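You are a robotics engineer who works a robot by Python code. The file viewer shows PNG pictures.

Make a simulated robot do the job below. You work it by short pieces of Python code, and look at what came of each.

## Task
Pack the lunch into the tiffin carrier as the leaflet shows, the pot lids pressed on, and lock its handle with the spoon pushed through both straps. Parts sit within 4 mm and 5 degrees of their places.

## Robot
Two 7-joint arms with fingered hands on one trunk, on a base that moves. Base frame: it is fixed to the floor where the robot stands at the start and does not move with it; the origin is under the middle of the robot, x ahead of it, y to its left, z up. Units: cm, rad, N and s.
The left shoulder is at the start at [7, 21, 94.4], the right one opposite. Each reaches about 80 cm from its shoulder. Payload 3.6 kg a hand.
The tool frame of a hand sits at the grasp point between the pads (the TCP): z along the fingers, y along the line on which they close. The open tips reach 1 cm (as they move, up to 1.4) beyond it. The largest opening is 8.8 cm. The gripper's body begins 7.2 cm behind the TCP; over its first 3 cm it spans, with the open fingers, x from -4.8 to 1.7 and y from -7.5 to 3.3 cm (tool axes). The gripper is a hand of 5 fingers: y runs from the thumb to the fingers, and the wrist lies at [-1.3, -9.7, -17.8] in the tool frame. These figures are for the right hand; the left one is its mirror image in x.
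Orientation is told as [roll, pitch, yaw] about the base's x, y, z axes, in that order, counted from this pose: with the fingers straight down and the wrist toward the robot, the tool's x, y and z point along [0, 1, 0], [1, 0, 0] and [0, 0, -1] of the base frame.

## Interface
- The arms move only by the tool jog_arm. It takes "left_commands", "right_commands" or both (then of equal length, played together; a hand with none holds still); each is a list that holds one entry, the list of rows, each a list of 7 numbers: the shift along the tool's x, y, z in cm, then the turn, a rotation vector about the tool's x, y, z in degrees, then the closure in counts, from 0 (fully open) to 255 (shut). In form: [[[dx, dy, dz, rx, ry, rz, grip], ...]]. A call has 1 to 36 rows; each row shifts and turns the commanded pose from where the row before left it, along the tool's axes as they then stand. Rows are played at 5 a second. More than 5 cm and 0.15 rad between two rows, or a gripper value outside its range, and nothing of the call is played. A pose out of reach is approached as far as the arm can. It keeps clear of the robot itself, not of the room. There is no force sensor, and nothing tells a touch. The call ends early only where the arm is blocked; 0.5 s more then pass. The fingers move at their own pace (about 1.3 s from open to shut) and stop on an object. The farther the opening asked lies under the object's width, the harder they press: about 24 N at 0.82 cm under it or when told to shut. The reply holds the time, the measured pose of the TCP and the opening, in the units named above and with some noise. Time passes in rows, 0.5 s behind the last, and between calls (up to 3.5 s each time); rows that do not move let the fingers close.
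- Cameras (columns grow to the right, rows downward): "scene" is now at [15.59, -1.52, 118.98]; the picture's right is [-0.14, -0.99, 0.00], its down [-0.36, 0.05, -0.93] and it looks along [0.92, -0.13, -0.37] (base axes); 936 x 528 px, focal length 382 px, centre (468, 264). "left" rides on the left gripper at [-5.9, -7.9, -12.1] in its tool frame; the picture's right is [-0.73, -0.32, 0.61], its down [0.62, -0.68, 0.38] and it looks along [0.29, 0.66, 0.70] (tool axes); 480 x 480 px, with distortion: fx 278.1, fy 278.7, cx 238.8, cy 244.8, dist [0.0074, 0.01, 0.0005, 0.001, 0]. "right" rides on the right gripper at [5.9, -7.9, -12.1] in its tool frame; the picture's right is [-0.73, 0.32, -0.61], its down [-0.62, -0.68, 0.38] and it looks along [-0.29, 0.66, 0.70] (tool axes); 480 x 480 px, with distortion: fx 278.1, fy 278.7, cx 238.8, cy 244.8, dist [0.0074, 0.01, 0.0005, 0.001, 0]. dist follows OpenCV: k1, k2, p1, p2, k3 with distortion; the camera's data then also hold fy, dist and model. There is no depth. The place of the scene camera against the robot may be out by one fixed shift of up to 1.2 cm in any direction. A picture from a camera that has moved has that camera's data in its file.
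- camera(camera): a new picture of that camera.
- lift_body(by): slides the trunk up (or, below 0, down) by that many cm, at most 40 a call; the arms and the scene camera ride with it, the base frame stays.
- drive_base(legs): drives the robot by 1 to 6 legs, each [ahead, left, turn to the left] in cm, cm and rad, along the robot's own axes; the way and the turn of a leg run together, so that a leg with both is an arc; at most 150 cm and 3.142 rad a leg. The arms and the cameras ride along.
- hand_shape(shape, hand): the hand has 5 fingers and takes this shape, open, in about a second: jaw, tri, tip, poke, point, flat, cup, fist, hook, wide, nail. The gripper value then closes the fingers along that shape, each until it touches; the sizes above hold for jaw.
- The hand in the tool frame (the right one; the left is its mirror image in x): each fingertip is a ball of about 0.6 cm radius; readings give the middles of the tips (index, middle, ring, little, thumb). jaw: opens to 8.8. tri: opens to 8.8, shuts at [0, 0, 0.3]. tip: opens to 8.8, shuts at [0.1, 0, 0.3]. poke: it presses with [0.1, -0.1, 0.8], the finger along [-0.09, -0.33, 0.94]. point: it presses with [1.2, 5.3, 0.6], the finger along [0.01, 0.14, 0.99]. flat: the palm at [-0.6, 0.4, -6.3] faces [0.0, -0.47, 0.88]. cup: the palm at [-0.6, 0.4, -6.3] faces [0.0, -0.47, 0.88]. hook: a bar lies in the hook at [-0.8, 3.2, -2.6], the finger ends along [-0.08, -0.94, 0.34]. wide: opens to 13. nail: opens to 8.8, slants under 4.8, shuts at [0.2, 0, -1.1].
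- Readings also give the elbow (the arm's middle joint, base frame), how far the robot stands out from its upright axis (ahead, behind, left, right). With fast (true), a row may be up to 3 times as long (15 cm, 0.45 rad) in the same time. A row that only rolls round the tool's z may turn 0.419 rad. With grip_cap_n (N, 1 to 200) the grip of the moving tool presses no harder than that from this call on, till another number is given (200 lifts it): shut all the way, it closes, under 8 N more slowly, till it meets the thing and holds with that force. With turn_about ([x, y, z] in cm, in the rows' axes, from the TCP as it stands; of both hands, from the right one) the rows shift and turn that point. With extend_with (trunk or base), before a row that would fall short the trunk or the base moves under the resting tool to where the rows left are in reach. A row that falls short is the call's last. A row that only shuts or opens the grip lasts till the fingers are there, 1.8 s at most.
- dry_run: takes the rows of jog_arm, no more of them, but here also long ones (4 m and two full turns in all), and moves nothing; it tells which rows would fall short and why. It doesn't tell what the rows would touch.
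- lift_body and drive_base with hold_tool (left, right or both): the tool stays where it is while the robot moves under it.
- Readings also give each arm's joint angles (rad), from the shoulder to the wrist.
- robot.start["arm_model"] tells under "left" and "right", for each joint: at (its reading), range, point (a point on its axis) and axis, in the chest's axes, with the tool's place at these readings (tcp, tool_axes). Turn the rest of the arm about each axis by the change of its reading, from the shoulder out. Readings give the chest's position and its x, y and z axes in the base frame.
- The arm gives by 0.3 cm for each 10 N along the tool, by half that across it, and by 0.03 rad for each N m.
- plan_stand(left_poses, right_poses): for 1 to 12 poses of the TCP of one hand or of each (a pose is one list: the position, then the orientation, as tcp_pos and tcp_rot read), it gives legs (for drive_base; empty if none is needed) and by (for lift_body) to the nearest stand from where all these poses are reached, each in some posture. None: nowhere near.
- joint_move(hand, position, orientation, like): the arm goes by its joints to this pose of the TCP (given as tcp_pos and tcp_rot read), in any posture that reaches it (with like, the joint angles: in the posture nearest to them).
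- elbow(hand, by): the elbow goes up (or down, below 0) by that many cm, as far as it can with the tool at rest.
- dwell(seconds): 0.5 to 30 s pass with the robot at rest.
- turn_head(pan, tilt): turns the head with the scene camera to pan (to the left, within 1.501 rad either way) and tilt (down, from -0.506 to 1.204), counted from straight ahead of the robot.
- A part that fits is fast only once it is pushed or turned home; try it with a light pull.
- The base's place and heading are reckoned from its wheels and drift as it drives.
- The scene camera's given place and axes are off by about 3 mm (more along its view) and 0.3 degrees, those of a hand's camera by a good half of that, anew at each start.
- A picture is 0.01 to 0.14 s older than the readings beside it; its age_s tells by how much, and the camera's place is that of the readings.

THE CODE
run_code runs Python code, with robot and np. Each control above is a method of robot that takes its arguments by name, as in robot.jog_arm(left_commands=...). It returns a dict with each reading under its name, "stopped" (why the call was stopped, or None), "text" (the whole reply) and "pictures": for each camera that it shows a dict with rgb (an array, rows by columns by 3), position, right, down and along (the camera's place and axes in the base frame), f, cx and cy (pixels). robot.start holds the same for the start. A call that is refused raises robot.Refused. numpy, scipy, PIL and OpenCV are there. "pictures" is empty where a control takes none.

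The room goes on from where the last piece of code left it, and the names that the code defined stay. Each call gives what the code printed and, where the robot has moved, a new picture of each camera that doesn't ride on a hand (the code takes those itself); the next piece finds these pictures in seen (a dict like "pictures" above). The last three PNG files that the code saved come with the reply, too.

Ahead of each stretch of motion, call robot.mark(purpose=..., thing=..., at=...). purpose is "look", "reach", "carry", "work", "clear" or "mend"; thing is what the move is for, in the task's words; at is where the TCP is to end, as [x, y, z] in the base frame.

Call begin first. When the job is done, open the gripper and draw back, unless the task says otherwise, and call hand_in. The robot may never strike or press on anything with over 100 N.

Request:
begin()

```text
The code runs in /workdir/runs/start0.
clock: 0.0
left_tcp_pos: [50.68, 22.75, 113.64]
left_tcp_rot: [-0.002, 0.001, 0.001]
left_grip_width: 8.77
left_shape: jaw
left_fingertips: [[-0.47, 4.88, 0.22], [0.97, 5.05, 0.33], [2.32, 5.01, 0.02], [3.59, 4.79, -1.71], [0.02, -5.1, 0.16]]
left_joint angles: [-0.312, 2.559, 0.834, 1.354, 2.15, -1.363, 0.518]
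left_elbow: [17.04, 36.16, 118.98]
right_tcp_pos: [52.43, -21.55, 108.16]
right_tcp_rot: [0.0, 0.001, 0.0]
right_grip_width: 8.77
right_shape: jaw
right_fingertips: [[0.55, 4.89, 0.19], [-0.94, 4.95, 0.33], [-2.25, 4.99, 0.05], [-3.55, 4.85, -1.55], [-0.01, -4.99, 0.09]]
right_joint angles: [2.58, 0.723, -2.0, 1.504, 1.855, -1.412, 0.7]
right_elbow: [20.92, -39.5, 114.47]
trunk travel left (down, up): [-48.0, 46.0]
robot x, y, heading: [-0.04, -0.05, -0.003]
stands out: [59.0, 26.7, 44.0, 47.0]
chest position: [0.21, -0.01, 94.56]
chest axes: [[1.0, 0.0, -0.0024], [0.0, 1.0, 0.0001], [0.0024, -0.0001, 1.0]]
head pan, tilt: [-0.145, 0.372]
at 0 s; pictures: scene
```

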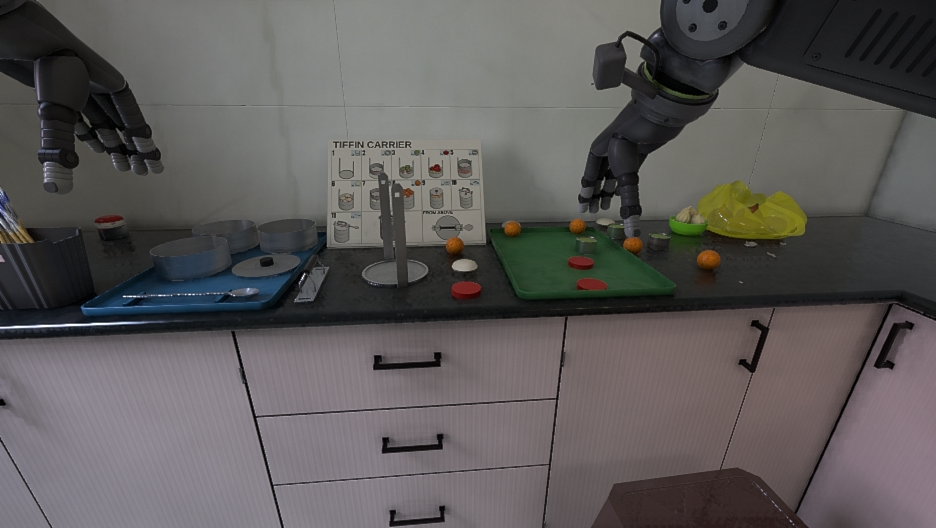

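```python
from PIL import Image
import cv2
print(robot.start.keys())
p=robot.start['pictures']['scene']
print({k:v for k,v in p.items() if k!='rgb'})
im=Image.fromarray(p['rgb'])
im.crop((315,130,495,260)).resize((1440,1040),Image.LANCZOS).save('a.png')
im.crop((70,190,350,330)).resize((1680,840),Image.LANCZOS).save('b.png')
im.crop((340,160,760,320)).resize((1680,640),Image.LANCZOS).save('c.png')
print(robot.start['arm_model'])
```

```text
dict_keys(['stopped', 'text', 'clock', 'left_tcp_pos', 'left_tcp_rot', 'left_grip_width', 'left_shape', 'left_fingertips', 'left_joint angles', 'left_elbow', 'right_tcp_pos', 'right_tcp_rot', 'right_grip_width', 'right_shape', 'right_fingertips', 'right_joint angles', 'right_elbow', 'trunk travel left (down, up)', 'robot x, y, heading', 'stands out', 'chest position', 'chest axes', 'head pan, tilt', 'pictures', 'arm_model'])
{'position': array([ 15.59,  -1.52, 118.98]), 'right': array([-1.443e-01, -9.895e-01,  3.000e-04]), 'down': array([-0.3613,  0.0524, -0.931 ]), 'along': array([ 0.9212, -0.1345, -0.3651]), 'f': 382.5, 'cx': 468.0, 'cy': 264.0, 'age_s': 0.096}
{'left': {'at': [-0.31294, 2.55795, 0.83392, 1.35455, 2.15007, -1.3631, 0.51871], 'range': [[-1.15192, 2.96706], [-0.40143, 2.56563], [-2.56563, 2.56563], [0.03491, 2.51327], [-2.86234, 2.86234], [-1.41372, 1.41372], [-3.00197, 3.00197]], 'point': [[6.78, 14.24, 0.03], [6.78, 21.04, 0.03], [9.12, 26.11, 7.34], [16.83, 36.14, 24.94], [24.54, 33.57, 30.34], [40.41, 23.96, 37.26], [43.74, 23.96, 32.88]], 'axis': [[0.0, -1.0, 0.0001], [0.9522, 0.0, -0.3055], [-0.255, -0.5511, -0.7945], [0.592, 0.5607, -0.5789], [-0.8014, 0.4853, -0.3496], [-0.3952, -0.8684, -0.2995], [-0.6045, 0.0003, 0.7966]], 'slides': [False, False, False, False, False, False, False], 'tcp': [50.16, 22.7, 19.51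], 'tool_axes': [[0.0004, 1.0, -0.0001], [1.0, -0.0004, 0.0034], [0.0034, -0.0001, -1.0]]}, 'right': {'at': [2.57925, 0.72274, -2.0005, 1.50378, 1.85459, -1.41145, 0.70058], 'range': [[-1.15192, 2.96706], [-0.40143, 2.56563], [-2.56563, 2.56563], [0.03491, 2.51327], [-2.86234, 2.86234], [-1.41372, 1.41372], [-3.00197, 3.00197]], 'point': [[6.78, -14.23, 0.03], [6.78, -21.02, 0.03], [10.44, -27.11, 5.88], [20.96, -39.33, 20.37], [28.48, -35.45, 25.23], [42.3, -22.86, 31.77], [45.62, -22.86, 27.38]], 'axis': [[0.0, -1.0, 0.0001], [0.8473, 0.0, -0.5311], [0.3984, -0.6614, 0.6355], [-0.6239, 0.3126, 0.7163], [0.6975, 0.6361, 0.33], [0.5131, -0.7648, 0.3896], [0.6045, -0.0003, -0.7966]], 'slides': [False, False, False, False, False, False, False], 'tcp': [52.04, -21.6, 14.02], 'tool_axes': [[0.0005, 1.0, 0.0001], [1.0, -0.0005, 0.0034], [0.0034, 0.0001, -1.0]]}}
at 0 s; pictures: a.png, b.png, c.png
```

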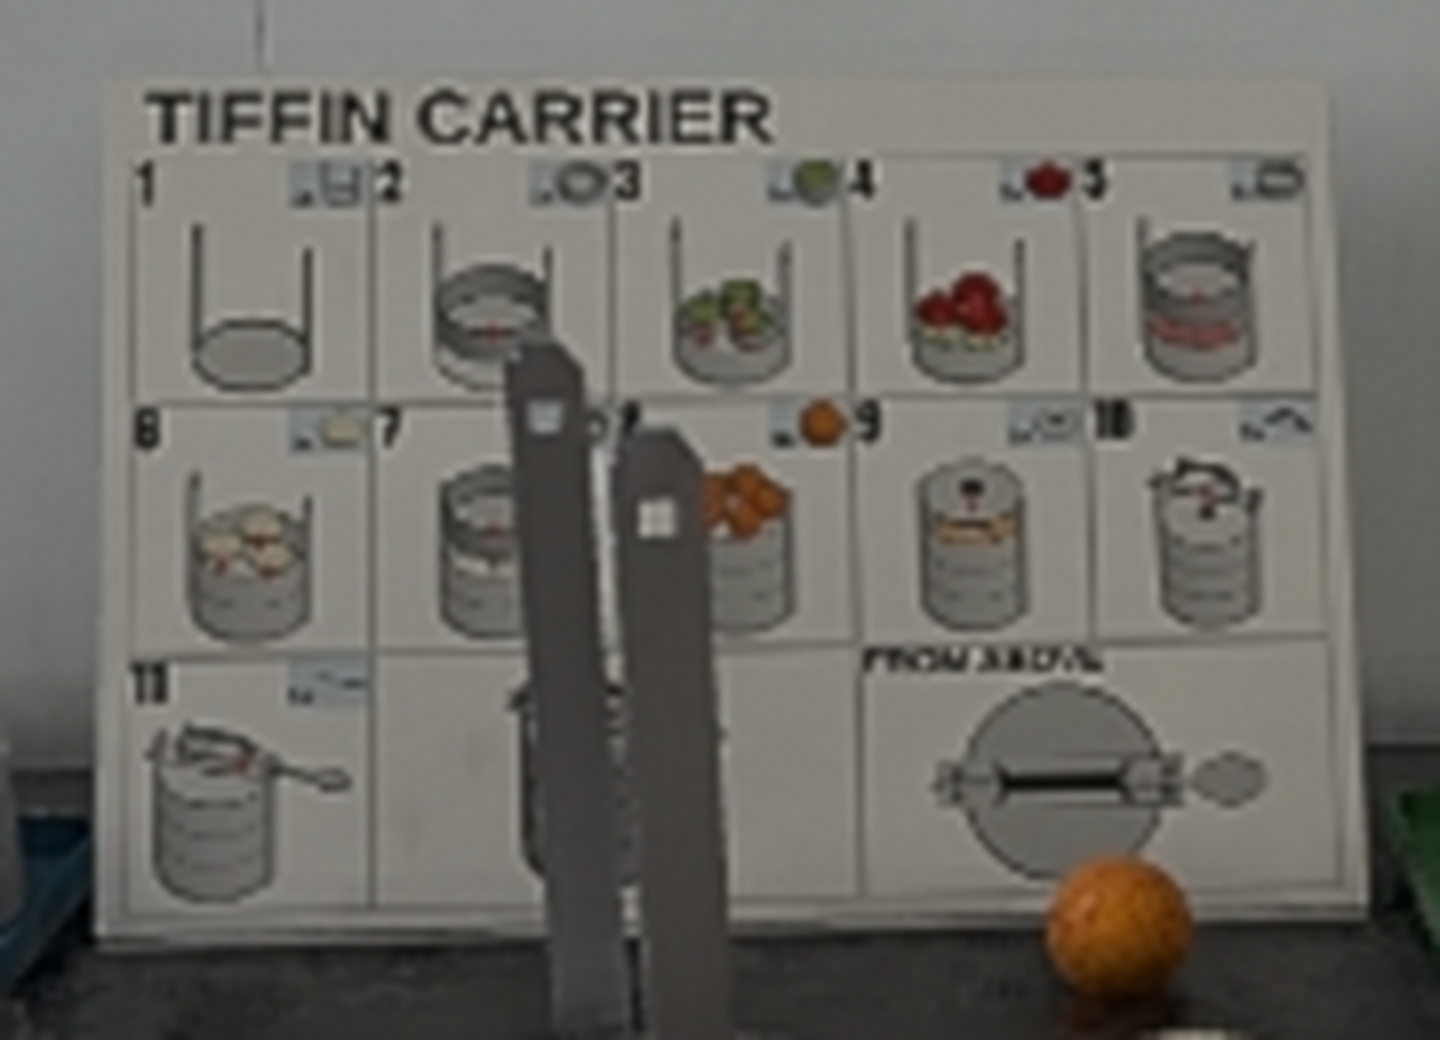

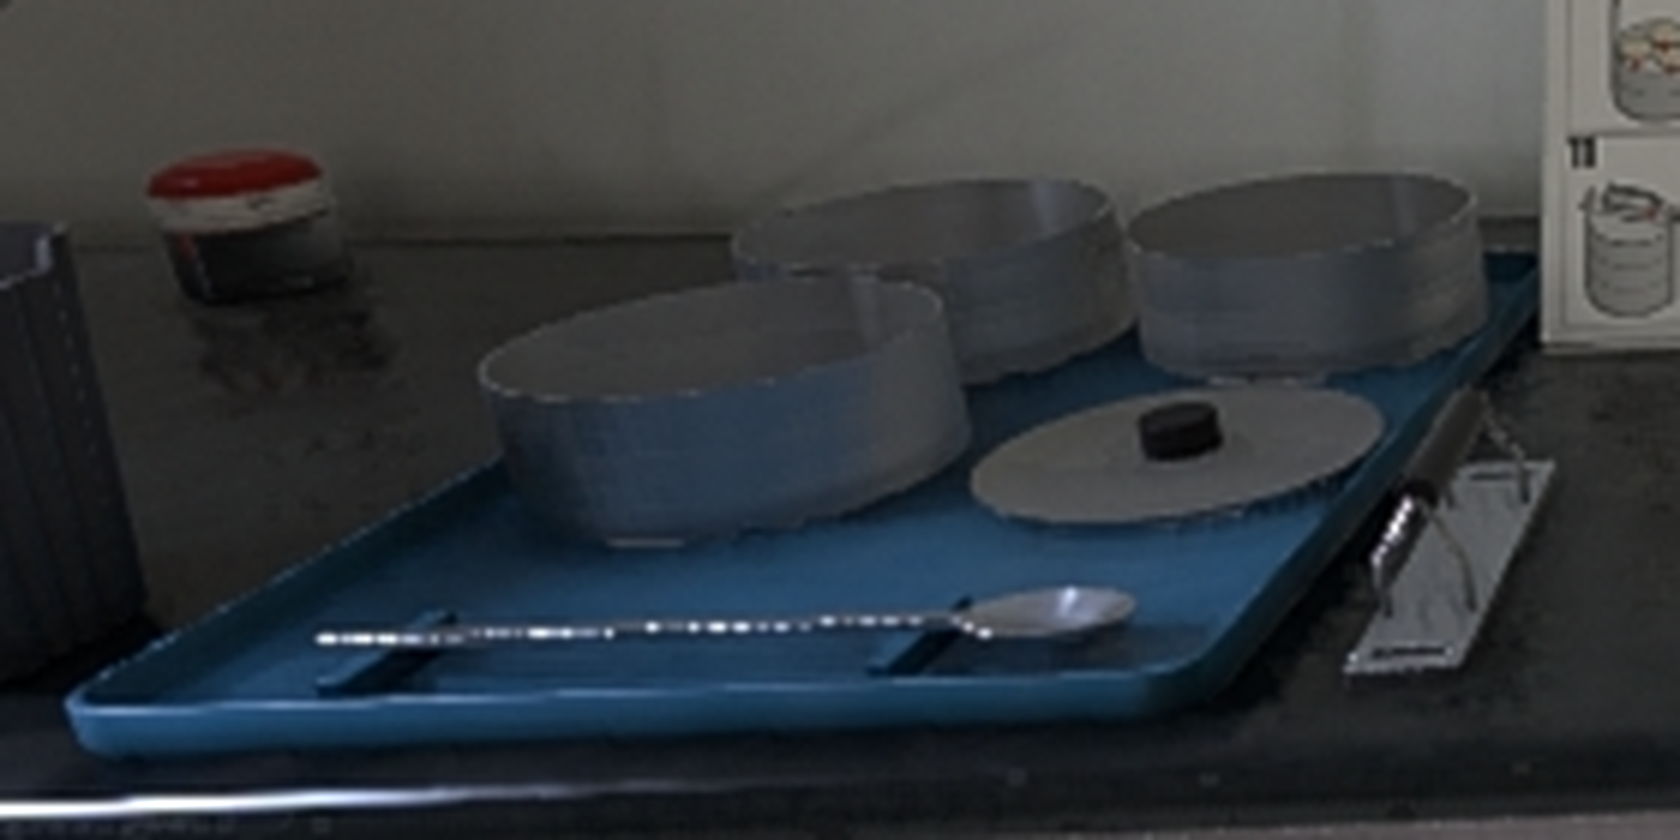

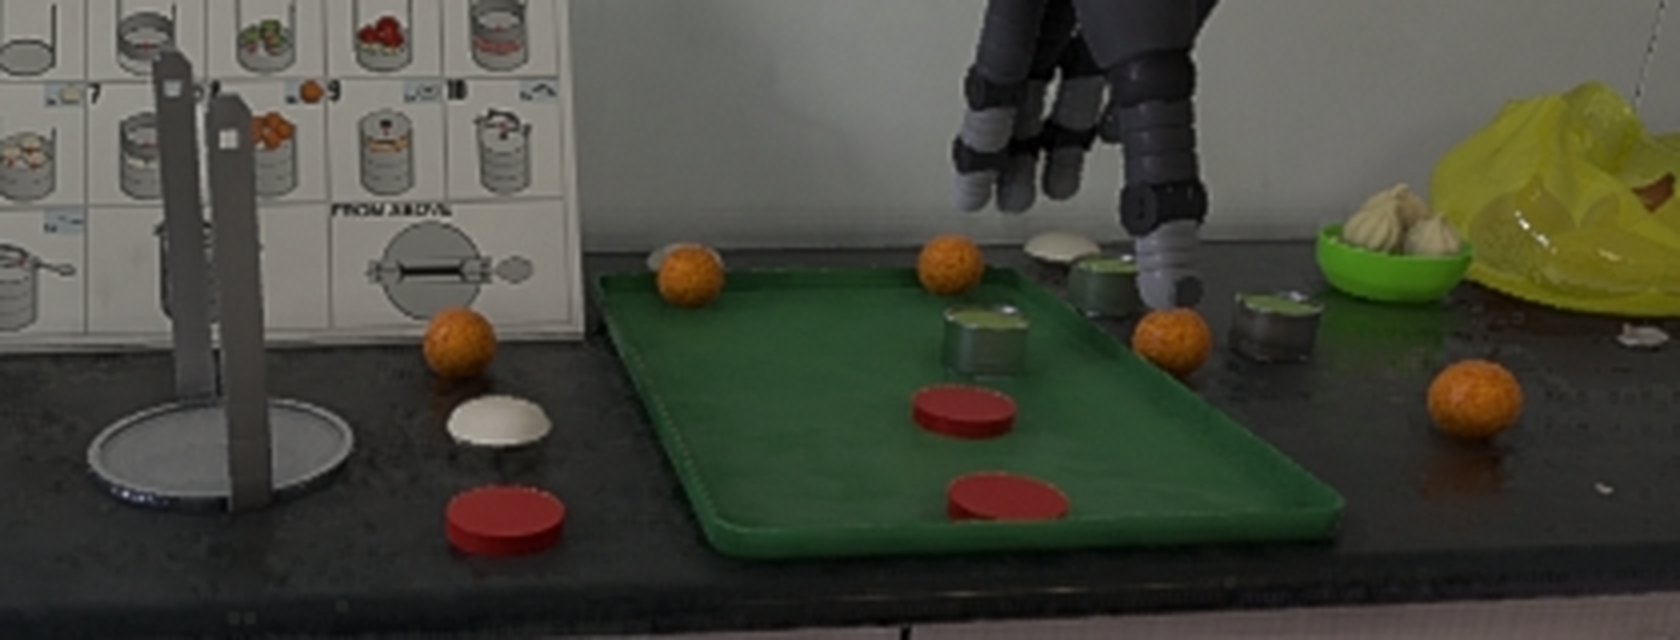

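```python
for c in ['left','right']:
    r=robot.camera(camera=c)
    p=r['pictures'][c]
    print({k:v for k,v in p.items() if k!='rgb'})
    Image.fromarray(p['rgb']).resize((960,960),Image.LANCZOS).save(c+'.png')
print(r['text'])
```

```text
{'position': array([ 42.8 ,  16.73, 125.73]), 'right': array([-0.3241, -0.7261, -0.6065]), 'down': array([-0.6819,  0.6237, -0.3822]), 'along': array([ 0.6557,  0.2896, -0.6972]), 'f': 278.1, 'cx': 238.8, 'cy': 244.8, 'fy': 278.7, 'dist': array([0.0074, 0.01  , 0.0005, 0.001 , 0.    ]), 'model': 'radial', 'age_s': 0.116}
{'position': array([ 44.59, -15.92, 120.26]), 'right': array([ 0.3236, -0.7263,  0.6065]), 'down': array([-0.6822, -0.6233, -0.3824]), 'along': array([ 0.6557, -0.29  , -0.6971]), 'f': 278.1, 'cx': 238.8, 'cy': 244.8, 'fy': 278.7, 'dist': array([0.0074, 0.01  , 0.0005, 0.001 , 0.    ]), 'model': 'radial', 'age_s': 0.096}
taken
at 0 s; pictures: left.png, right.png
```

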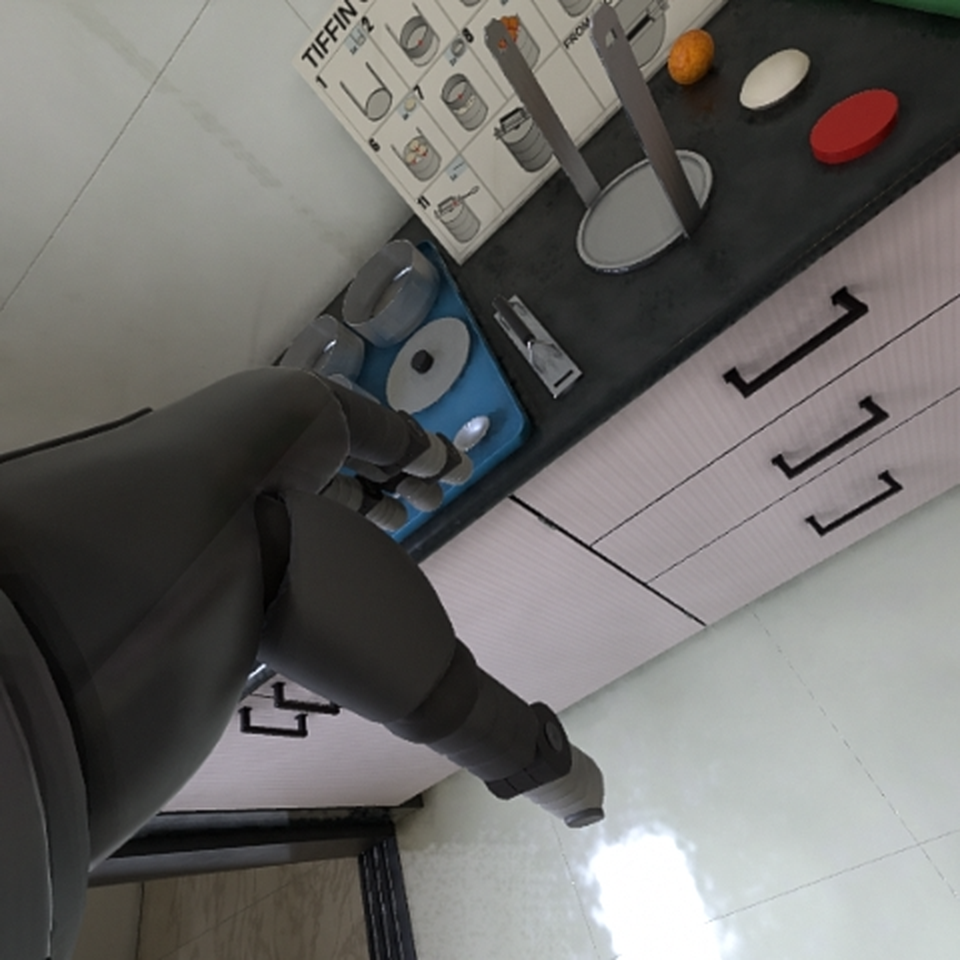

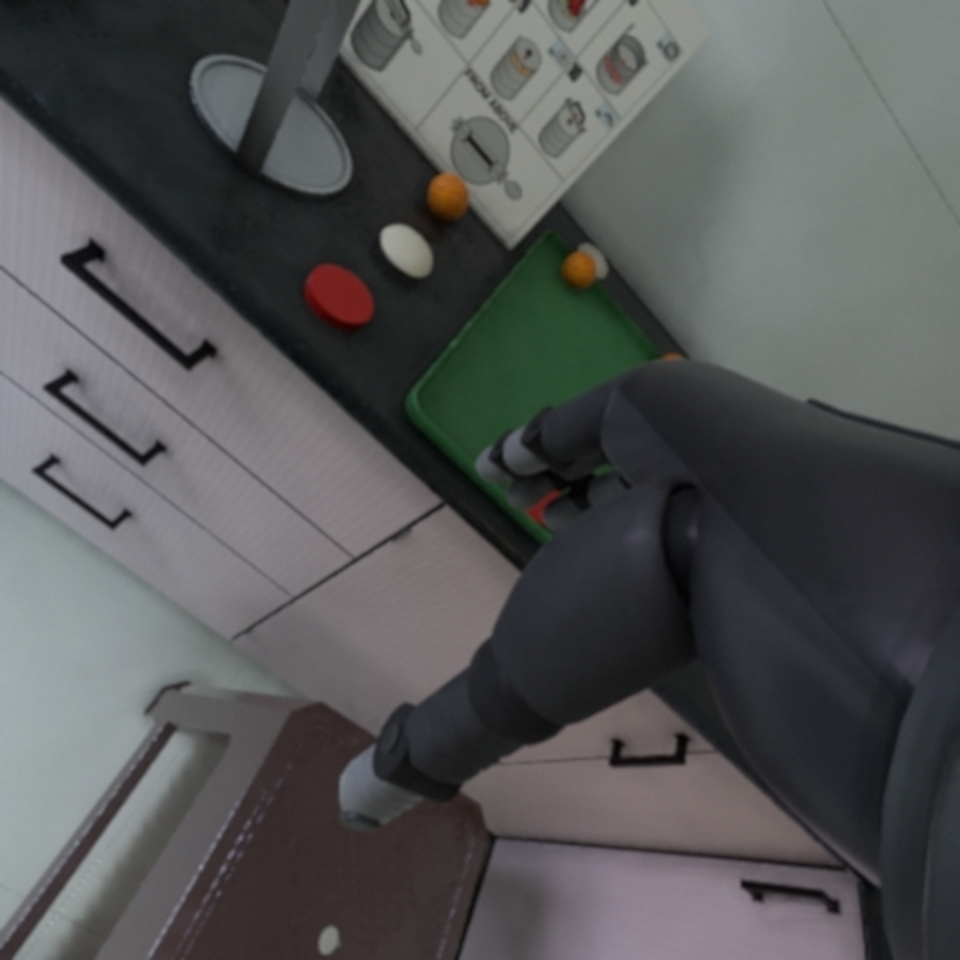

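```python
import pickle, os
from scipy.spatial.transform import Rotation as Rot
from scipy.optimize import least_squares
np.set_printoptions(precision=2,suppress=True,linewidth=160)
def ray(p,u,v):
    fx=p['f'];fy=p.get('fy',fx)
    if 'dist' in p and p['dist'] is not None:
        K=np.array([[fx,0,p['cx']],[0,fy,p['cy']],[0,0,1.]])
        x,y=cv2.undistortPoints(np.array([[[u,v]]],float),K,np.array(p['dist'],float))[0,0]
    else:
        x=(u-p['cx'])/fx;y=(v-p['cy'])/fy
    d=x*np.array(p['right'])+y*np.array(p['down'])+np.array(p['along'])
    return np.array(p['position'],float),d/np.linalg.norm(d)
def proj(p,P):
    P=np.atleast_2d(np.array(P,float))-p['position']
    x=P@p['right'];y=P@p['down'];z=P@p['along']
    x=x/z;y=y/z
    fx=p['f'];fy=p.get('fy',fx)
    if 'dist' in p and p['dist'] is not None:
        k1,k2,p1,p2,k3=p['dist'];r2=x*x+y*y
        f=1+k1*r2+k2*r2**2+k3*r2**3
        x,y=x*f+2*p1*x*y+p2*(r2+2*x*x),y*f+p1*(r2+2*y*y)+2*p2*x*y
    return np.c_[fx*x+p['cx'],fy*y+p['cy']]
def onz(p,u,v,z):
    o,d=ray(p,u,v);return o+d*(z-o[2])/d[2]
def tri(obs):
    A=np.zeros((3,3));b=np.zeros(3)
    rs=[ray(p,u,v) for p,u,v in obs]
    for o,d in rs:
        M=np.eye(3)-np.outer(d,d);A+=M;b+=M@o
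    X=np.linalg.solve(A,b)
    return X,[round(float(np.linalg.norm(np.cross(X-o,d))),2) for o,d in rs]
def crop(p,box,s,name,grid=True,gain=1.0,pts=None,gamma=1.0):
    from PIL import ImageDraw
    a=p['rgb'] if isinstance(p,dict) else p
    a=np.clip(255*(a.astype(float)/255*gain)**gamma,0,255).astype(np.uint8)
    im=Image.fromarray(a).crop(box);im=im.resize((int(im.width*s),int(im.height*s)),Image.BICUBIC)
    d=ImageDraw.Draw(im)
    if grid:
        st=10 if s>=5 else (20 if s>=2.5 else 50)
        for u in range((box[0]//st+1)*st,box[2],st):
            x=(u+.5-box[0])*s;d.line([x,0,x,8],fill=(255,255,0));d.text((x-8,10),str(u),fill=(255,255,0))
        for v in range((box[1]//st+1)*st,box[3],st):
            y=(v+.5-box[1])*s;d.line([0,y,8,y],fill=(255,255,0));d.text((10,y-5),str(v),fill=(255,255,0))
    if pts is not None:
        for u,v in pts:
            x=(u+.5-box[0])*s;y=(v+.5-box[1])*s;d.ellipse([x-1.5,y-1.5,x+1.5,y+1.5],fill=(255,0,255))
    im.save(name)
S0=robot.start['pictures']['scene']
L0=robot.camera(camera='left')['pictures']['left'];R0=robot.camera(camera='right')['pictures']['right']
print('lid',tri([(S0,466,288),(R0,170,146.5),(L0,427,61)]))
print('orange',tri([(S0,454.5,245.7),(R0,223.7,98),(L0,345,28)]))
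print('idli',tri([(S0,464.5,265),(R0,203,125),(L0,387,39)]))
print('base',tri([(S0,395,272),(R0,136,62),(L0,322,105)]))
print('hole near',tri([(S0,397,194.5),(L0,304.5,17)]))
print('knob',tri([(S0,266.5,260),(L0,211,179)]))
print('spoon',tri([(S0,245,291),(L0,236,216)]))
```

```text
lid (array([ 83.02, -10.79,  86.96]), [0.31, 0.18, 0.21])
orange (array([106.  , -11.17,  87.99]), [0.3, 0.29, 0.16])
idli (array([ 94.03, -12.02,  87.33]), [0.39, 0.31, 0.23])
base (array([93.54,  3.18, 86.99]), [0.17, 0.15, 0.11])
hole near (array([ 87.67,   1.4 , 104.9 ]), [0.17, 0.17])
knob (array([100.08,  31.16,  88.93]), [0.08, 0.08])
spoon (array([84.32, 29.87, 88.7 ]), [0.09, 0.09])
at 0 s; pictures: none, as the robot has not moved
```

```python
z=86
for n,(u,v) in dict(edgeL=(100,321),edgeM=(466,308),edgeR=(850,290),wallL=(150,229),wallM=(490,223),wallR=(860,216),
  leafL=(327,248),leafR=(486,245),gtFL=(518,298),gtFR=(675,294),gtBL=(490,230),gtBR=(594,228),btFL=(85,315),btFR=(270,308),
  handleF=(304,301),handleB=(322,268)).items():
    print(n,onz(S0,u,v,z))
for n,(u,v,zz) in dict(pot1=(190,245,91.5),pot2=(225,228,91.5),pot3=(287,226,91.5),o1=(454.5,245.7,88),o2=(512,229,88.3),o3=(577.5,226,88.3),o4=(633,245,88),o5=(708.5,260,88),
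  i1=(464.5,265,87),i2=(511,223,87),i3=(605,221,87),c1=(586,239,89.5),c2=(616,228,89.5),c3=(659,236,89.5),l1=(466,288,87),l2=(581,261,87.3),l3=(591,283,87.3),spoonend=(123,296,88.3),bowl=(688,228,88)).items():
    print(n,onz(S0,u,v,zz))
print('stool',tri([(S0,738,468),(R0,247,418)]),tri([(S0,613,484),(R0,160,351)]))
print('drawer handle',tri([(S0,378,358),(L0,368,192)]))
print('cab',tri([(S0,256,417),(L0,295,273)]))
```

```text
edgeL [81.42 52.47 86.  ]
edgeM [ 77.08 -10.13  86.  ]
edgeR [ 73.57 -87.74  86.  ]
wallL [142.05  78.92  86.  ]
wallM [133.89 -26.01  86.  ]
wallR [ 124.48 -155.16   86.  ]
leafL [115.61  21.53  86.  ]
leafR [112.03 -20.52  86.  ]
gtFL [ 79.68 -20.61  86.  ]
gtFR [ 76.95 -51.66  86.  ]
gtBL [125.98 -24.42  86.  ]
gtBR [123.51 -56.85  86.  ]
btFL [84.14 56.64 86.  ]
btFR [82.22 25.27 86.  ]
handleF [84.27 19.84 86.  ]
handleB [101.13  19.92  86.  ]
pot1 [105.51  48.61  91.5 ]
pot2 [119.2   46.89  91.5 ]
pot3 [118.9   31.58  91.5 ]
o1 [106.78 -11.39  88.  ]
o2 [118.38 -29.27  88.3 ]
o3 [118.69 -49.14  88.3 ]
o4 [100.82 -56.34  88.  ]
o5 [ 88.36 -67.57  88.  ]
i1 [ 95.78 -12.42  87.  ]
i2 [129.36 -31.82  87.  ]
i3 [127.39 -62.3   87.  ]
c1 [102.85 -44.47  89.5 ]
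c2 [111.18 -57.03  89.5 ]
c3 [102.56 -64.34  89.5 ]
l1 [ 83.5  -11.04  87.  ]
l2 [ 93.65 -39.36  87.3 ]
l3 [ 81.6  -36.19  87.3 ]
spoonend [86.27 51.25 88.3 ]
bowl [113.03 -80.68  88.  ]
stool (array([ 62.16, -63.37,  55.15]), [1.71, 1.71]) (array([ 65.51, -37.91,  50.72]), [0.05, 0.05])
drawer handle (array([78.43,  7.07, 75.47]), [0.61, 0.61])
cab (array([81.34, 31.91, 62.33]), [0.05, 0.05])
at 0 s; pictures: none, as the robot has not moved
```

```python
for n,(u,v,zz) in dict(a=(160,351,50.7),b=(80,479,50.7),c=(247,418,50.7),d=(228,479,50.7),e=(236,402,50.7),leg1=(73,356,0),leg2=(94,341,0),f=(0,470,15),kick1=(0,240,10),kick2=(117,319,10)).items():
    print(n,onz(R0,u,v,zz))
for n,(u,v,zz) in dict(a=(613,484,50.7),b=(738,468,50.7),c=(757,477,50.7),d=(806,527,50.7),e=(592,527,50.7)).items():
    print(n,onz(S0,u,v,zz))
print([m for m in dir(robot) if not m.startswith('_')])
import inspect
for m in ['jog_arm','dry_run','plan_stand','joint_move','drive_base','mark','turn_head','hand_shape']:
    try: print(m,inspect.signature(getattr(robot,m)),getattr(robot,m).__doc__)
    except Exception as e: print(m,e)
```

```text
a [ 65.49 -37.97  50.7 ]
b [ 39.99 -36.27  50.7 ]
c [ 63.07 -68.8   50.7 ]
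d [ 49.68 -68.13  50.7 ]
e [ 64.98 -63.85  50.7 ]
leg1 [ 63.81 -26.48   0.  ]
leg2 [ 71.22 -29.3    0.  ]
f [ 33.96 -27.92  15.  ]
kick1 [80.39 15.1  10.  ]
kick2 [ 79.1  -30.21  10.  ]
a [ 65.54 -37.88  50.7 ]
b [ 65.26 -65.33  50.7 ]
c [ 62.82 -67.45  50.7 ]
d [ 52.64 -67.62  50.7 ]
e [ 58.11 -30.    50.7 ]
['Refused', 'start']
jog_arm (**given) None
dry_run (**given) None
plan_stand (**given) None
joint_move (**given) None
drive_base (**given) None
mark (**given) None
turn_head (**given) None
hand_shape (**given) None
at 0 s; pictures: none, as the robot has not moved
```

```python
robot.mark(purpose='look',thing='stool and the floor before the counter',at=[52.4,-21.6,108.2])
r=robot.turn_head(pan=-0.35,tilt=1.15)
print(r['text'])
```

```text
clock: 1.5
left_tcp_pos: [50.71, 22.75, 113.68]
left_tcp_rot: [-0.002, 0.001, 0.001]
left_grip_width: 8.77
left_shape: jaw
left_fingertips: [[-0.47, 4.88, 0.22], [0.97, 5.05, 0.33], [2.32, 5.01, 0.02], [3.59, 4.79, -1.71], [0.02, -5.1, 0.16]]
left_joint angles: [-0.314, 2.56, 0.834, 1.351, 2.152, -1.365, 0.517]
left_elbow: [17.04, 36.16, 118.98]
right_tcp_pos: [52.45, -21.54, 108.19]
right_tcp_rot: [0.0, 0.001, 0.0]
right_grip_width: 8.77
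right_shape: jaw
right_fingertips: [[0.55, 4.89, 0.19], [-0.94, 4.95, 0.33], [-2.25, 4.99, 0.05], [-3.55, 4.85, -1.55], [-0.01, -4.99, 0.09]]
right_joint angles: [2.578, 0.721, -2.0, 1.501, 1.855, -1.412, 0.698]
right_elbow: [21.52, -39.17, 114.59]
trunk travel left (down, up): [-48.0, 46.0]
robot x, y, heading: [-0.04, -0.05, -0.003]
stands out: [59.0, 26.7, 43.9, 46.9]
chest position: [0.21, -0.01, 94.56]
chest axes: [[1.0, 0.0, -0.0023], [0.0, 1.0, 0.0001], [0.0023, -0.0001, 1.0]]
head pan, tilt: [-0.349, 1.15]
at 2 s; pictures: scene
```

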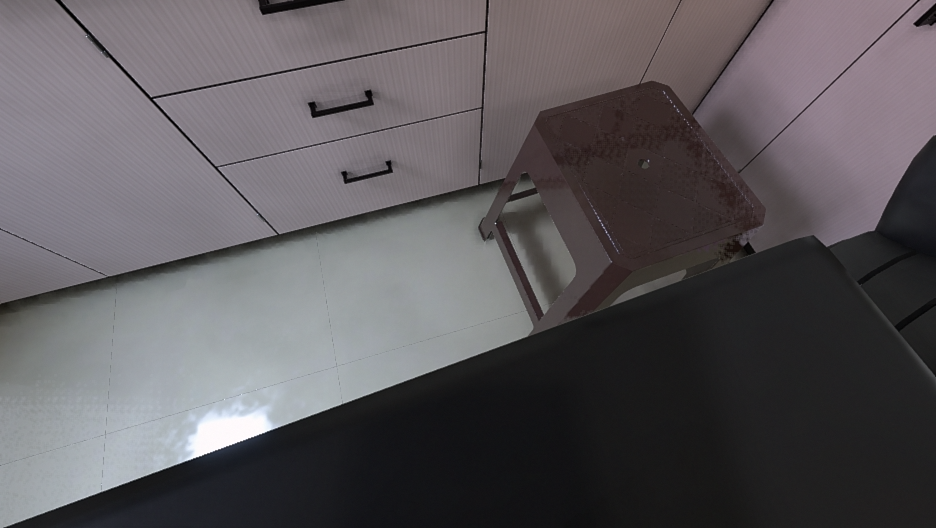

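```python
S1=seen['scene'];print({k:v for k,v in S1.items() if k!='rgb'})
print(tri([(S0,613,484),(R0,160,351),(S1,541,111)]))
print(tri([(S0,738,468),(S1,652,81)]))
print(tri([(R0,164.5,470),(S1,645,163)]))
print('foot',onz(S1,483,240,0),onz(S1,478,228,0),onz(S1,492,238,0), tri([(R0,73,356),(S1,483,240)]))
for u,v in [(541,111),(535,124),(612,260),(632,269),(763,222),(765,208),(668,85),(652,81)]: print(onz(S1,u,v,47))
print('cab bottom',onz(S1,278,234,10),onz(S1,480,184,10),onz(S1,105,275,10))
print(tri([(S0,256,417),(L0,295,273),(S1,153,97)]),tri([(S0,556,399),(S1,486,32)]))
crop(S1,(440,60,800,360),4,'a.png',gain=1.6)
```

```text
{'position': array([ 11.32,  -2.22, 112.07]), 'right': array([-0.34, -0.94,  0.  ]), 'down': array([-0.86,  0.31, -0.41]), 'along': array([ 0.38, -0.14, -0.91]), 'f': 382.5, 'cx': 468.0, 'cy': 264.0, 'age_s': 0.117}
(array([ 65.46, -38.16,  50.63]), [0.28, 0.18, 0.45])
(array([ 66.62, -67.33,  48.77]), [0.18, 0.18])
(array([ 45.89, -52.15,  50.28]), [0.41, 0.41])
foot [ 64.59 -27.01   0.  ] [ 69.39 -27.06   0.  ] [ 64.27 -30.08   0.  ] (array([ 63.34, -26.33,   2.69]), [0.09, 0.09])
[ 68.48 -40.74  47.  ]
[ 65.43 -37.88  47.  ]
[ 30.05 -37.79  47.  ]
[ 27.15 -40.38  47.  ]
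[ 27.17 -69.57  47.  ]
[ 29.71 -71.99  47.  ]
[ 65.69 -72.21  47.  ]
[ 68.12 -69.36  47.  ]
cab bottom [82.98 32.74 10.  ] [ 79.13 -31.16  10.  ] [86.54 81.61 10.  ]
(array([81.52, 31.79, 62.2 ]), [0.15, 0.23, 0.38]) (array([ 78.93, -30.45,  61.19]), [0.29, 0.29])
at 2 s; pictures: a.png
```

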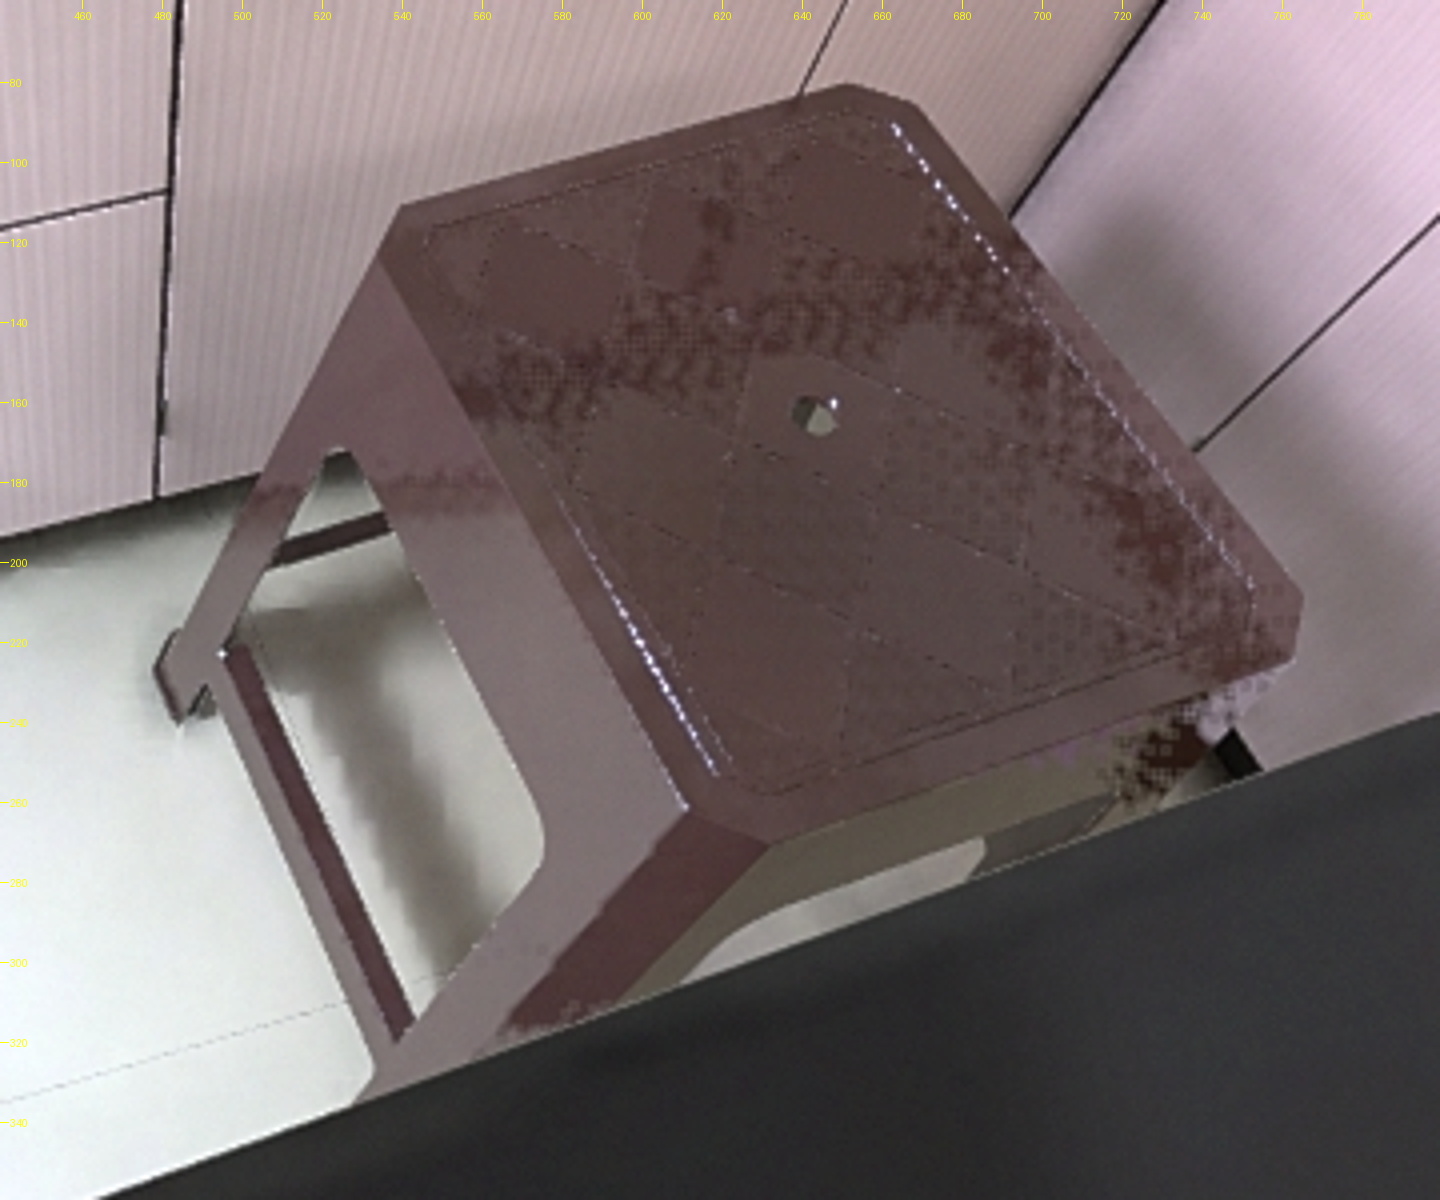

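```python
AM=robot.start['arm_model']
R0T=np.array([[0,1,0],[1,0,0],[0,0,-1.]]).T  # columns = tool axes at zero rpy
def rpy2R(r): return Rot.from_euler('xyz',r).as_matrix()@R0T
def R2rpy(R): return Rot.from_matrix(R@R0T.T).as_euler('xyz')
def rod(a,t):
    K=np.array([[0,-a[2],a[1]],[a[2],0,-a[0]],[-a[1],a[0],0]]);return np.eye(3)+np.sin(t)*K+(1-np.cos(t))*K@K
_AM={}
for h in AM:
    m=AM[h];ax=np.array(m['axis']);ax/=np.linalg.norm(ax,axis=1)[:,None]
    T=np.array(m['tool_axes']).T;u,_,vt=np.linalg.svd(T)
    _AM[h]=dict(at=np.array(m['at']),ax=ax,pt=np.array(m['point']),tcp=np.array(m['tcp']),T=u@vt,rng=np.array(m['range']))
def fk(h,q,full=False):
    m=_AM[h];R=np.eye(3);t=np.zeros(3);pts=[];axs=[]
    for i in range(7):
        pts.append(R@m['pt'][i]+t);axs.append(R@m['ax'][i])
        Ri=rod(m['ax'][i],q[i]-m['at'][i]);ti=m['pt'][i]-Ri@m['pt'][i]
        t=R@ti+t;R=R@Ri
    P=R@m['tcp']+t;T=R@m['T']
    return (P,T,np.array(pts),np.array(axs)) if full else (P,T)
def ik(h,P,T,q0,it=80,margin=0.03):
    m=_AM[h];q=np.array(q0,float);lo=m['rng'][:,0]+margin;hi=m['rng'][:,1]-margin
    q=np.clip(q,lo,hi)
    for k in range(it):
        p,t,pts,axs=fk(h,q,True)
        e=np.r_[P-p,20*Rot.from_matrix(T@t.T).as_rotvec()]
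        if np.linalg.norm(e)<0.02:break
        J=np.r_[np.cross(axs,p-pts).T,20*axs.T]
        free=np.ones(7,bool)
        for _ in range(3):
            Jf=J*free
            dq=Jf.T@np.linalg.solve(Jf@Jf.T+2*np.eye(6),e)
            bad=((q<=lo+1e-9)&(dq<0))|((q>=hi-1e-9)&(dq>0))
            if not (bad&free).any():break
            free&=~bad
        s=np.abs(dq).max()
        if s>0.3:dq*=0.3/s
        q=np.clip(q+dq,lo,hi)
    return q,np.linalg.norm(e)
def to_chest(P,T,base,zc):
    Rz=rod([0,0,1],base[2]);return Rz.T@(np.array(P,float)-[base[0],base[1],zc]),Rz.T@T
rng_=np.random.default_rng(0)
def reach(h,P,rpy,base,zc,n=8,q0=None):
    T=rpy2R(rpy) if np.ndim(rpy)==1 else rpy
    p,t=to_chest(P,T,base,zc);best=(None,1e9)
    for k in range(n):
        s=(_AM[h]['at'] if q0 is None else q0) if k==0 else rng_.uniform(_AM[h]['rng'][:,0],_AM[h]['rng'][:,1])
        q,e=ik(h,p,t,s)
        if e<best[1]:best=(q,e)
        if e<0.05:break
    return best
for h in AM:
    P,T,pts,axs=fk(h,_AM[h]['at'],True);print(np.linalg.norm(np.diff(pts,axis=0),axis=1),T.T@(pts[5]-P),T.T@(pts[6]-P),T.T@axs[6])
for zc in (94.5,105,115,125):
  for pitch in (0,-0.3,-0.6):
    row=[]
    for x in range(100,135,3):
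        row.append(round(reach('right',[x,-17,88],[0,pitch,0],(46,4,0),zc,n=4)[1],1))
    print(zc,pitch,row)
```

```text
[ 6.8   9.2  21.67  9.76 19.8   5.5 ] [  1.25  -9.69 -17.78] [  1.26  -6.38 -13.39] [-0.  -0.6 -0.8]
[ 6.79  9.2  21.68  9.76 19.81  5.5 ] [ -1.26  -9.68 -17.78] [ -1.26  -6.37 -13.38] [-0.   0.6  0.8]
94.5 0 [np.float64(0.0), np.float64(0.0), np.float64(0.0), np.float64(0.0), np.float64(0.0), np.float64(0.0), np.float64(0.0), np.float64(0.0), np.float64(2.3), np.float64(4.0), np.float64(7.8), np.float64(10.7)]
94.5 -0.3 [np.float64(0.0), np.float64(0.0), np.float64(0.0), np.float64(0.0), np.float64(0.0), np.float64(0.0), np.float64(0.0), np.float64(0.0), np.float64(0.0), np.float64(0.1), np.float64(2.7), np.float64(5.1)]
94.5 -0.6 [np.float64(0.0), np.float64(0.0), np.float64(0.0), np.float64(0.0), np.float64(0.0), np.float64(0.0), np.float64(0.0), np.float64(0.0), np.float64(0.0), np.float64(0.0), np.float64(0.0), np.float64(2.6)]
105 0 [np.float64(0.0), np.float64(0.0), np.float64(0.0), np.float64(0.0), np.float64(0.0), np.float64(0.0), np.float64(0.0), np.float64(0.0), np.float64(1.6), np.float64(4.0), np.float64(7.6), np.float64(10.8)]
105 -0.3 [np.float64(0.0), np.float64(0.0), np.float64(0.0), np.float64(0.0), np.float64(0.0), np.float64(0.0), np.float64(0.0), np.float64(0.0), np.float64(0.0), np.float64(0.0), np.float64(2.9), np.float64(5.4)]
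105 -0.6 [np.float64(0.0), np.float64(0.0), np.float64(0.0), np.float64(0.0), np.float64(0.0), np.float64(0.0), np.float64(0.0), np.float64(0.0), np.float64(0.0), np.float64(0.0), np.float64(0.0), np.float64(2.5)]
115 0 [np.float64(0.0), np.float64(0.0), np.float64(0.0), np.float64(0.0), np.float64(0.0), np.float64(0.0), np.float64(0.0), np.float64(0.0), np.float64(2.1), np.float64(5.5), np.float64(7.2), np.float64(12.4)]
115 -0.3 [np.float64(0.0), np.float64(0.0), np.float64(0.0), np.float64(0.0), np.float64(0.0), np.float64(0.0), np.float64(0.0), np.float64(0.0), np.float64(0.0), np.float64(0.9), np.float64(4.3), np.float64(6.5)]
115 -0.6 [np.float64(0.0), np.float64(0.0), np.float64(0.0), np.float64(0.0), np.float64(0.0), np.float64(0.0), np.float64(0.0), np.float64(0.0), np.float64(0.0), np.float64(0.0), np.float64(1.9), np.float64(4.7)]
125 0 [np.float64(0.0), np.float64(0.0), np.float64(0.0), np.float64(0.0), np.float64(0.0), np.float64(0.0), np.float64(0.0), np.float64(1.7), np.float64(5.0), np.float64(6.2), np.float64(9.0), np.float64(11.6)]
125 -0.3 [np.float64(0.0), np.float64(0.0), np.float64(0.0), np.float64(0.0), np.float64(0.0), np.float64(0.0), np.float64(0.0), np.float64(0.0), np.float64(1.0), np.float64(4.0), np.float64(6.6), np.float64(9.3)]
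125 -0.6 [np.float64(0.0), np.float64(0.0), np.float64(0.0), np.float64(0.0), np.float64(0.0), np.float64(0.0), np.float64(0.0), np.float64(0.0), np.float64(0.0), np.float64(2.6), np.float64(5.6), np.float64(8.3)]
at 2 s; pictures: none, as the robot has not moved
```

```python
robot.mark(purpose='reach',thing='stand at the counter before the tiffin carrier',at=[96.4,-16,108.2])
r=robot.turn_head(pan=0.0,tilt=0.4)
r=robot.drive_base(legs=[[15,5.5,0],[29,0,0]])
print(r['text'])
```

```text
clock: 6.4
left_tcp_pos: [95.22, 27.25, 113.78]
left_tcp_rot: [0.001, 0.0, -0.01]
left_grip_width: 8.77
left_shape: jaw
left_fingertips: [[-0.47, 4.88, 0.22], [0.97, 5.05, 0.33], [2.32, 5.01, 0.02], [3.59, 4.79, -1.71], [0.02, -5.1, 0.16]]
left_joint angles: [-0.311, 2.557, 0.834, 1.356, 2.15, -1.365, 0.52]
left_elbow: [62.06, 41.22, 119.41]
right_tcp_pos: [96.61, -17.04, 108.24]
right_tcp_rot: [0.001, -0.001, -0.013]
right_grip_width: 8.77
right_shape: jaw
right_fingertips: [[0.55, 4.89, 0.19], [-0.94, 4.95, 0.33], [-2.25, 4.99, 0.05], [-3.55, 4.85, -1.55], [-0.01, -4.99, 0.09]]
right_joint angles: [2.581, 0.724, -2.0, 1.506, 1.855, -1.414, 0.702]
right_elbow: [65.21, -34.65, 114.88]
trunk travel left (down, up): [-48.0, 46.0]
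robot x, y, heading: [44.6, 4.82, -0.011]
stands out: [58.8, 26.7, 44.0, 47.0]
chest position: [44.42, 5.02, 94.42]
chest axes: [[1.0, -0.0097, -0.0013], [0.0097, 1.0, 0.0001], [0.0013, -0.0001, 1.0]]
head pan, tilt: [0.0, 0.398]
at 6 s; pictures: scene
```

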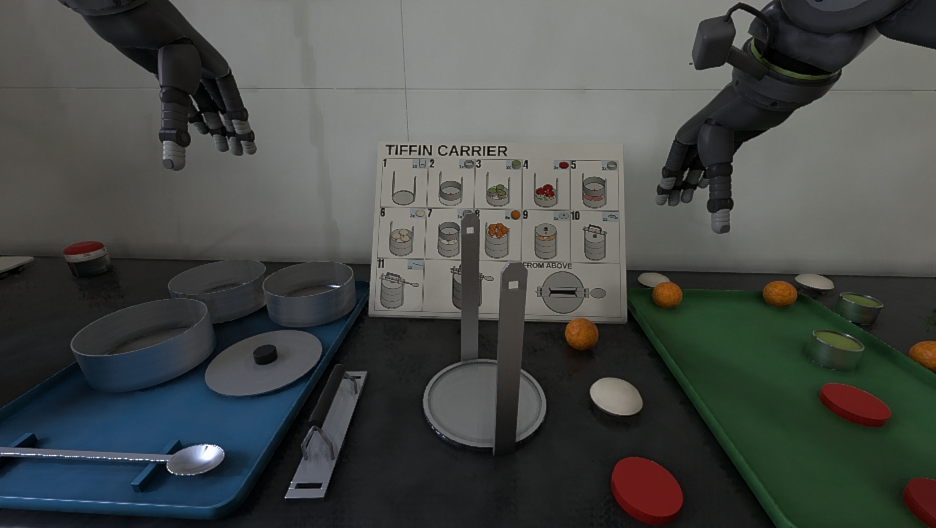

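```python
def snap(c,n=4):
    ps=[robot.camera(camera=c)['pictures'][c] for _ in range(n)]
    p=dict(ps[0]);p['rgb']=np.mean([q['rgb'].astype(float) for q in ps],0).round().astype(np.uint8)
    for k in ('position','right','down','along'):
        p[k]=np.mean([q[k] for q in ps],0)
    return p
S2=snap('scene',8)
print({k:v for k,v in S2.items() if k!='rgb'})
crop(S2,(372,140,630,212),7,'a.png',grid=False,gain=1.4)
crop(S2,(366,200,630,325),7,'b.png',grid=False,gain=1.4)
crop(S2,(0,240,380,528),4.5,'c.png',gain=1.6)
```

```text
{'position': array([ 59.94,   4.91, 118.72]), 'right': array([-0.01, -1.  , -0.  ]), 'down': array([-0.39,  0.  , -0.92]), 'along': array([ 0.92, -0.01, -0.39]), 'f': 382.5, 'cx': 468.0, 'cy': 264.0, 'age_s': 0.113}
at 6 s; pictures: a.png, b.png, c.png
```

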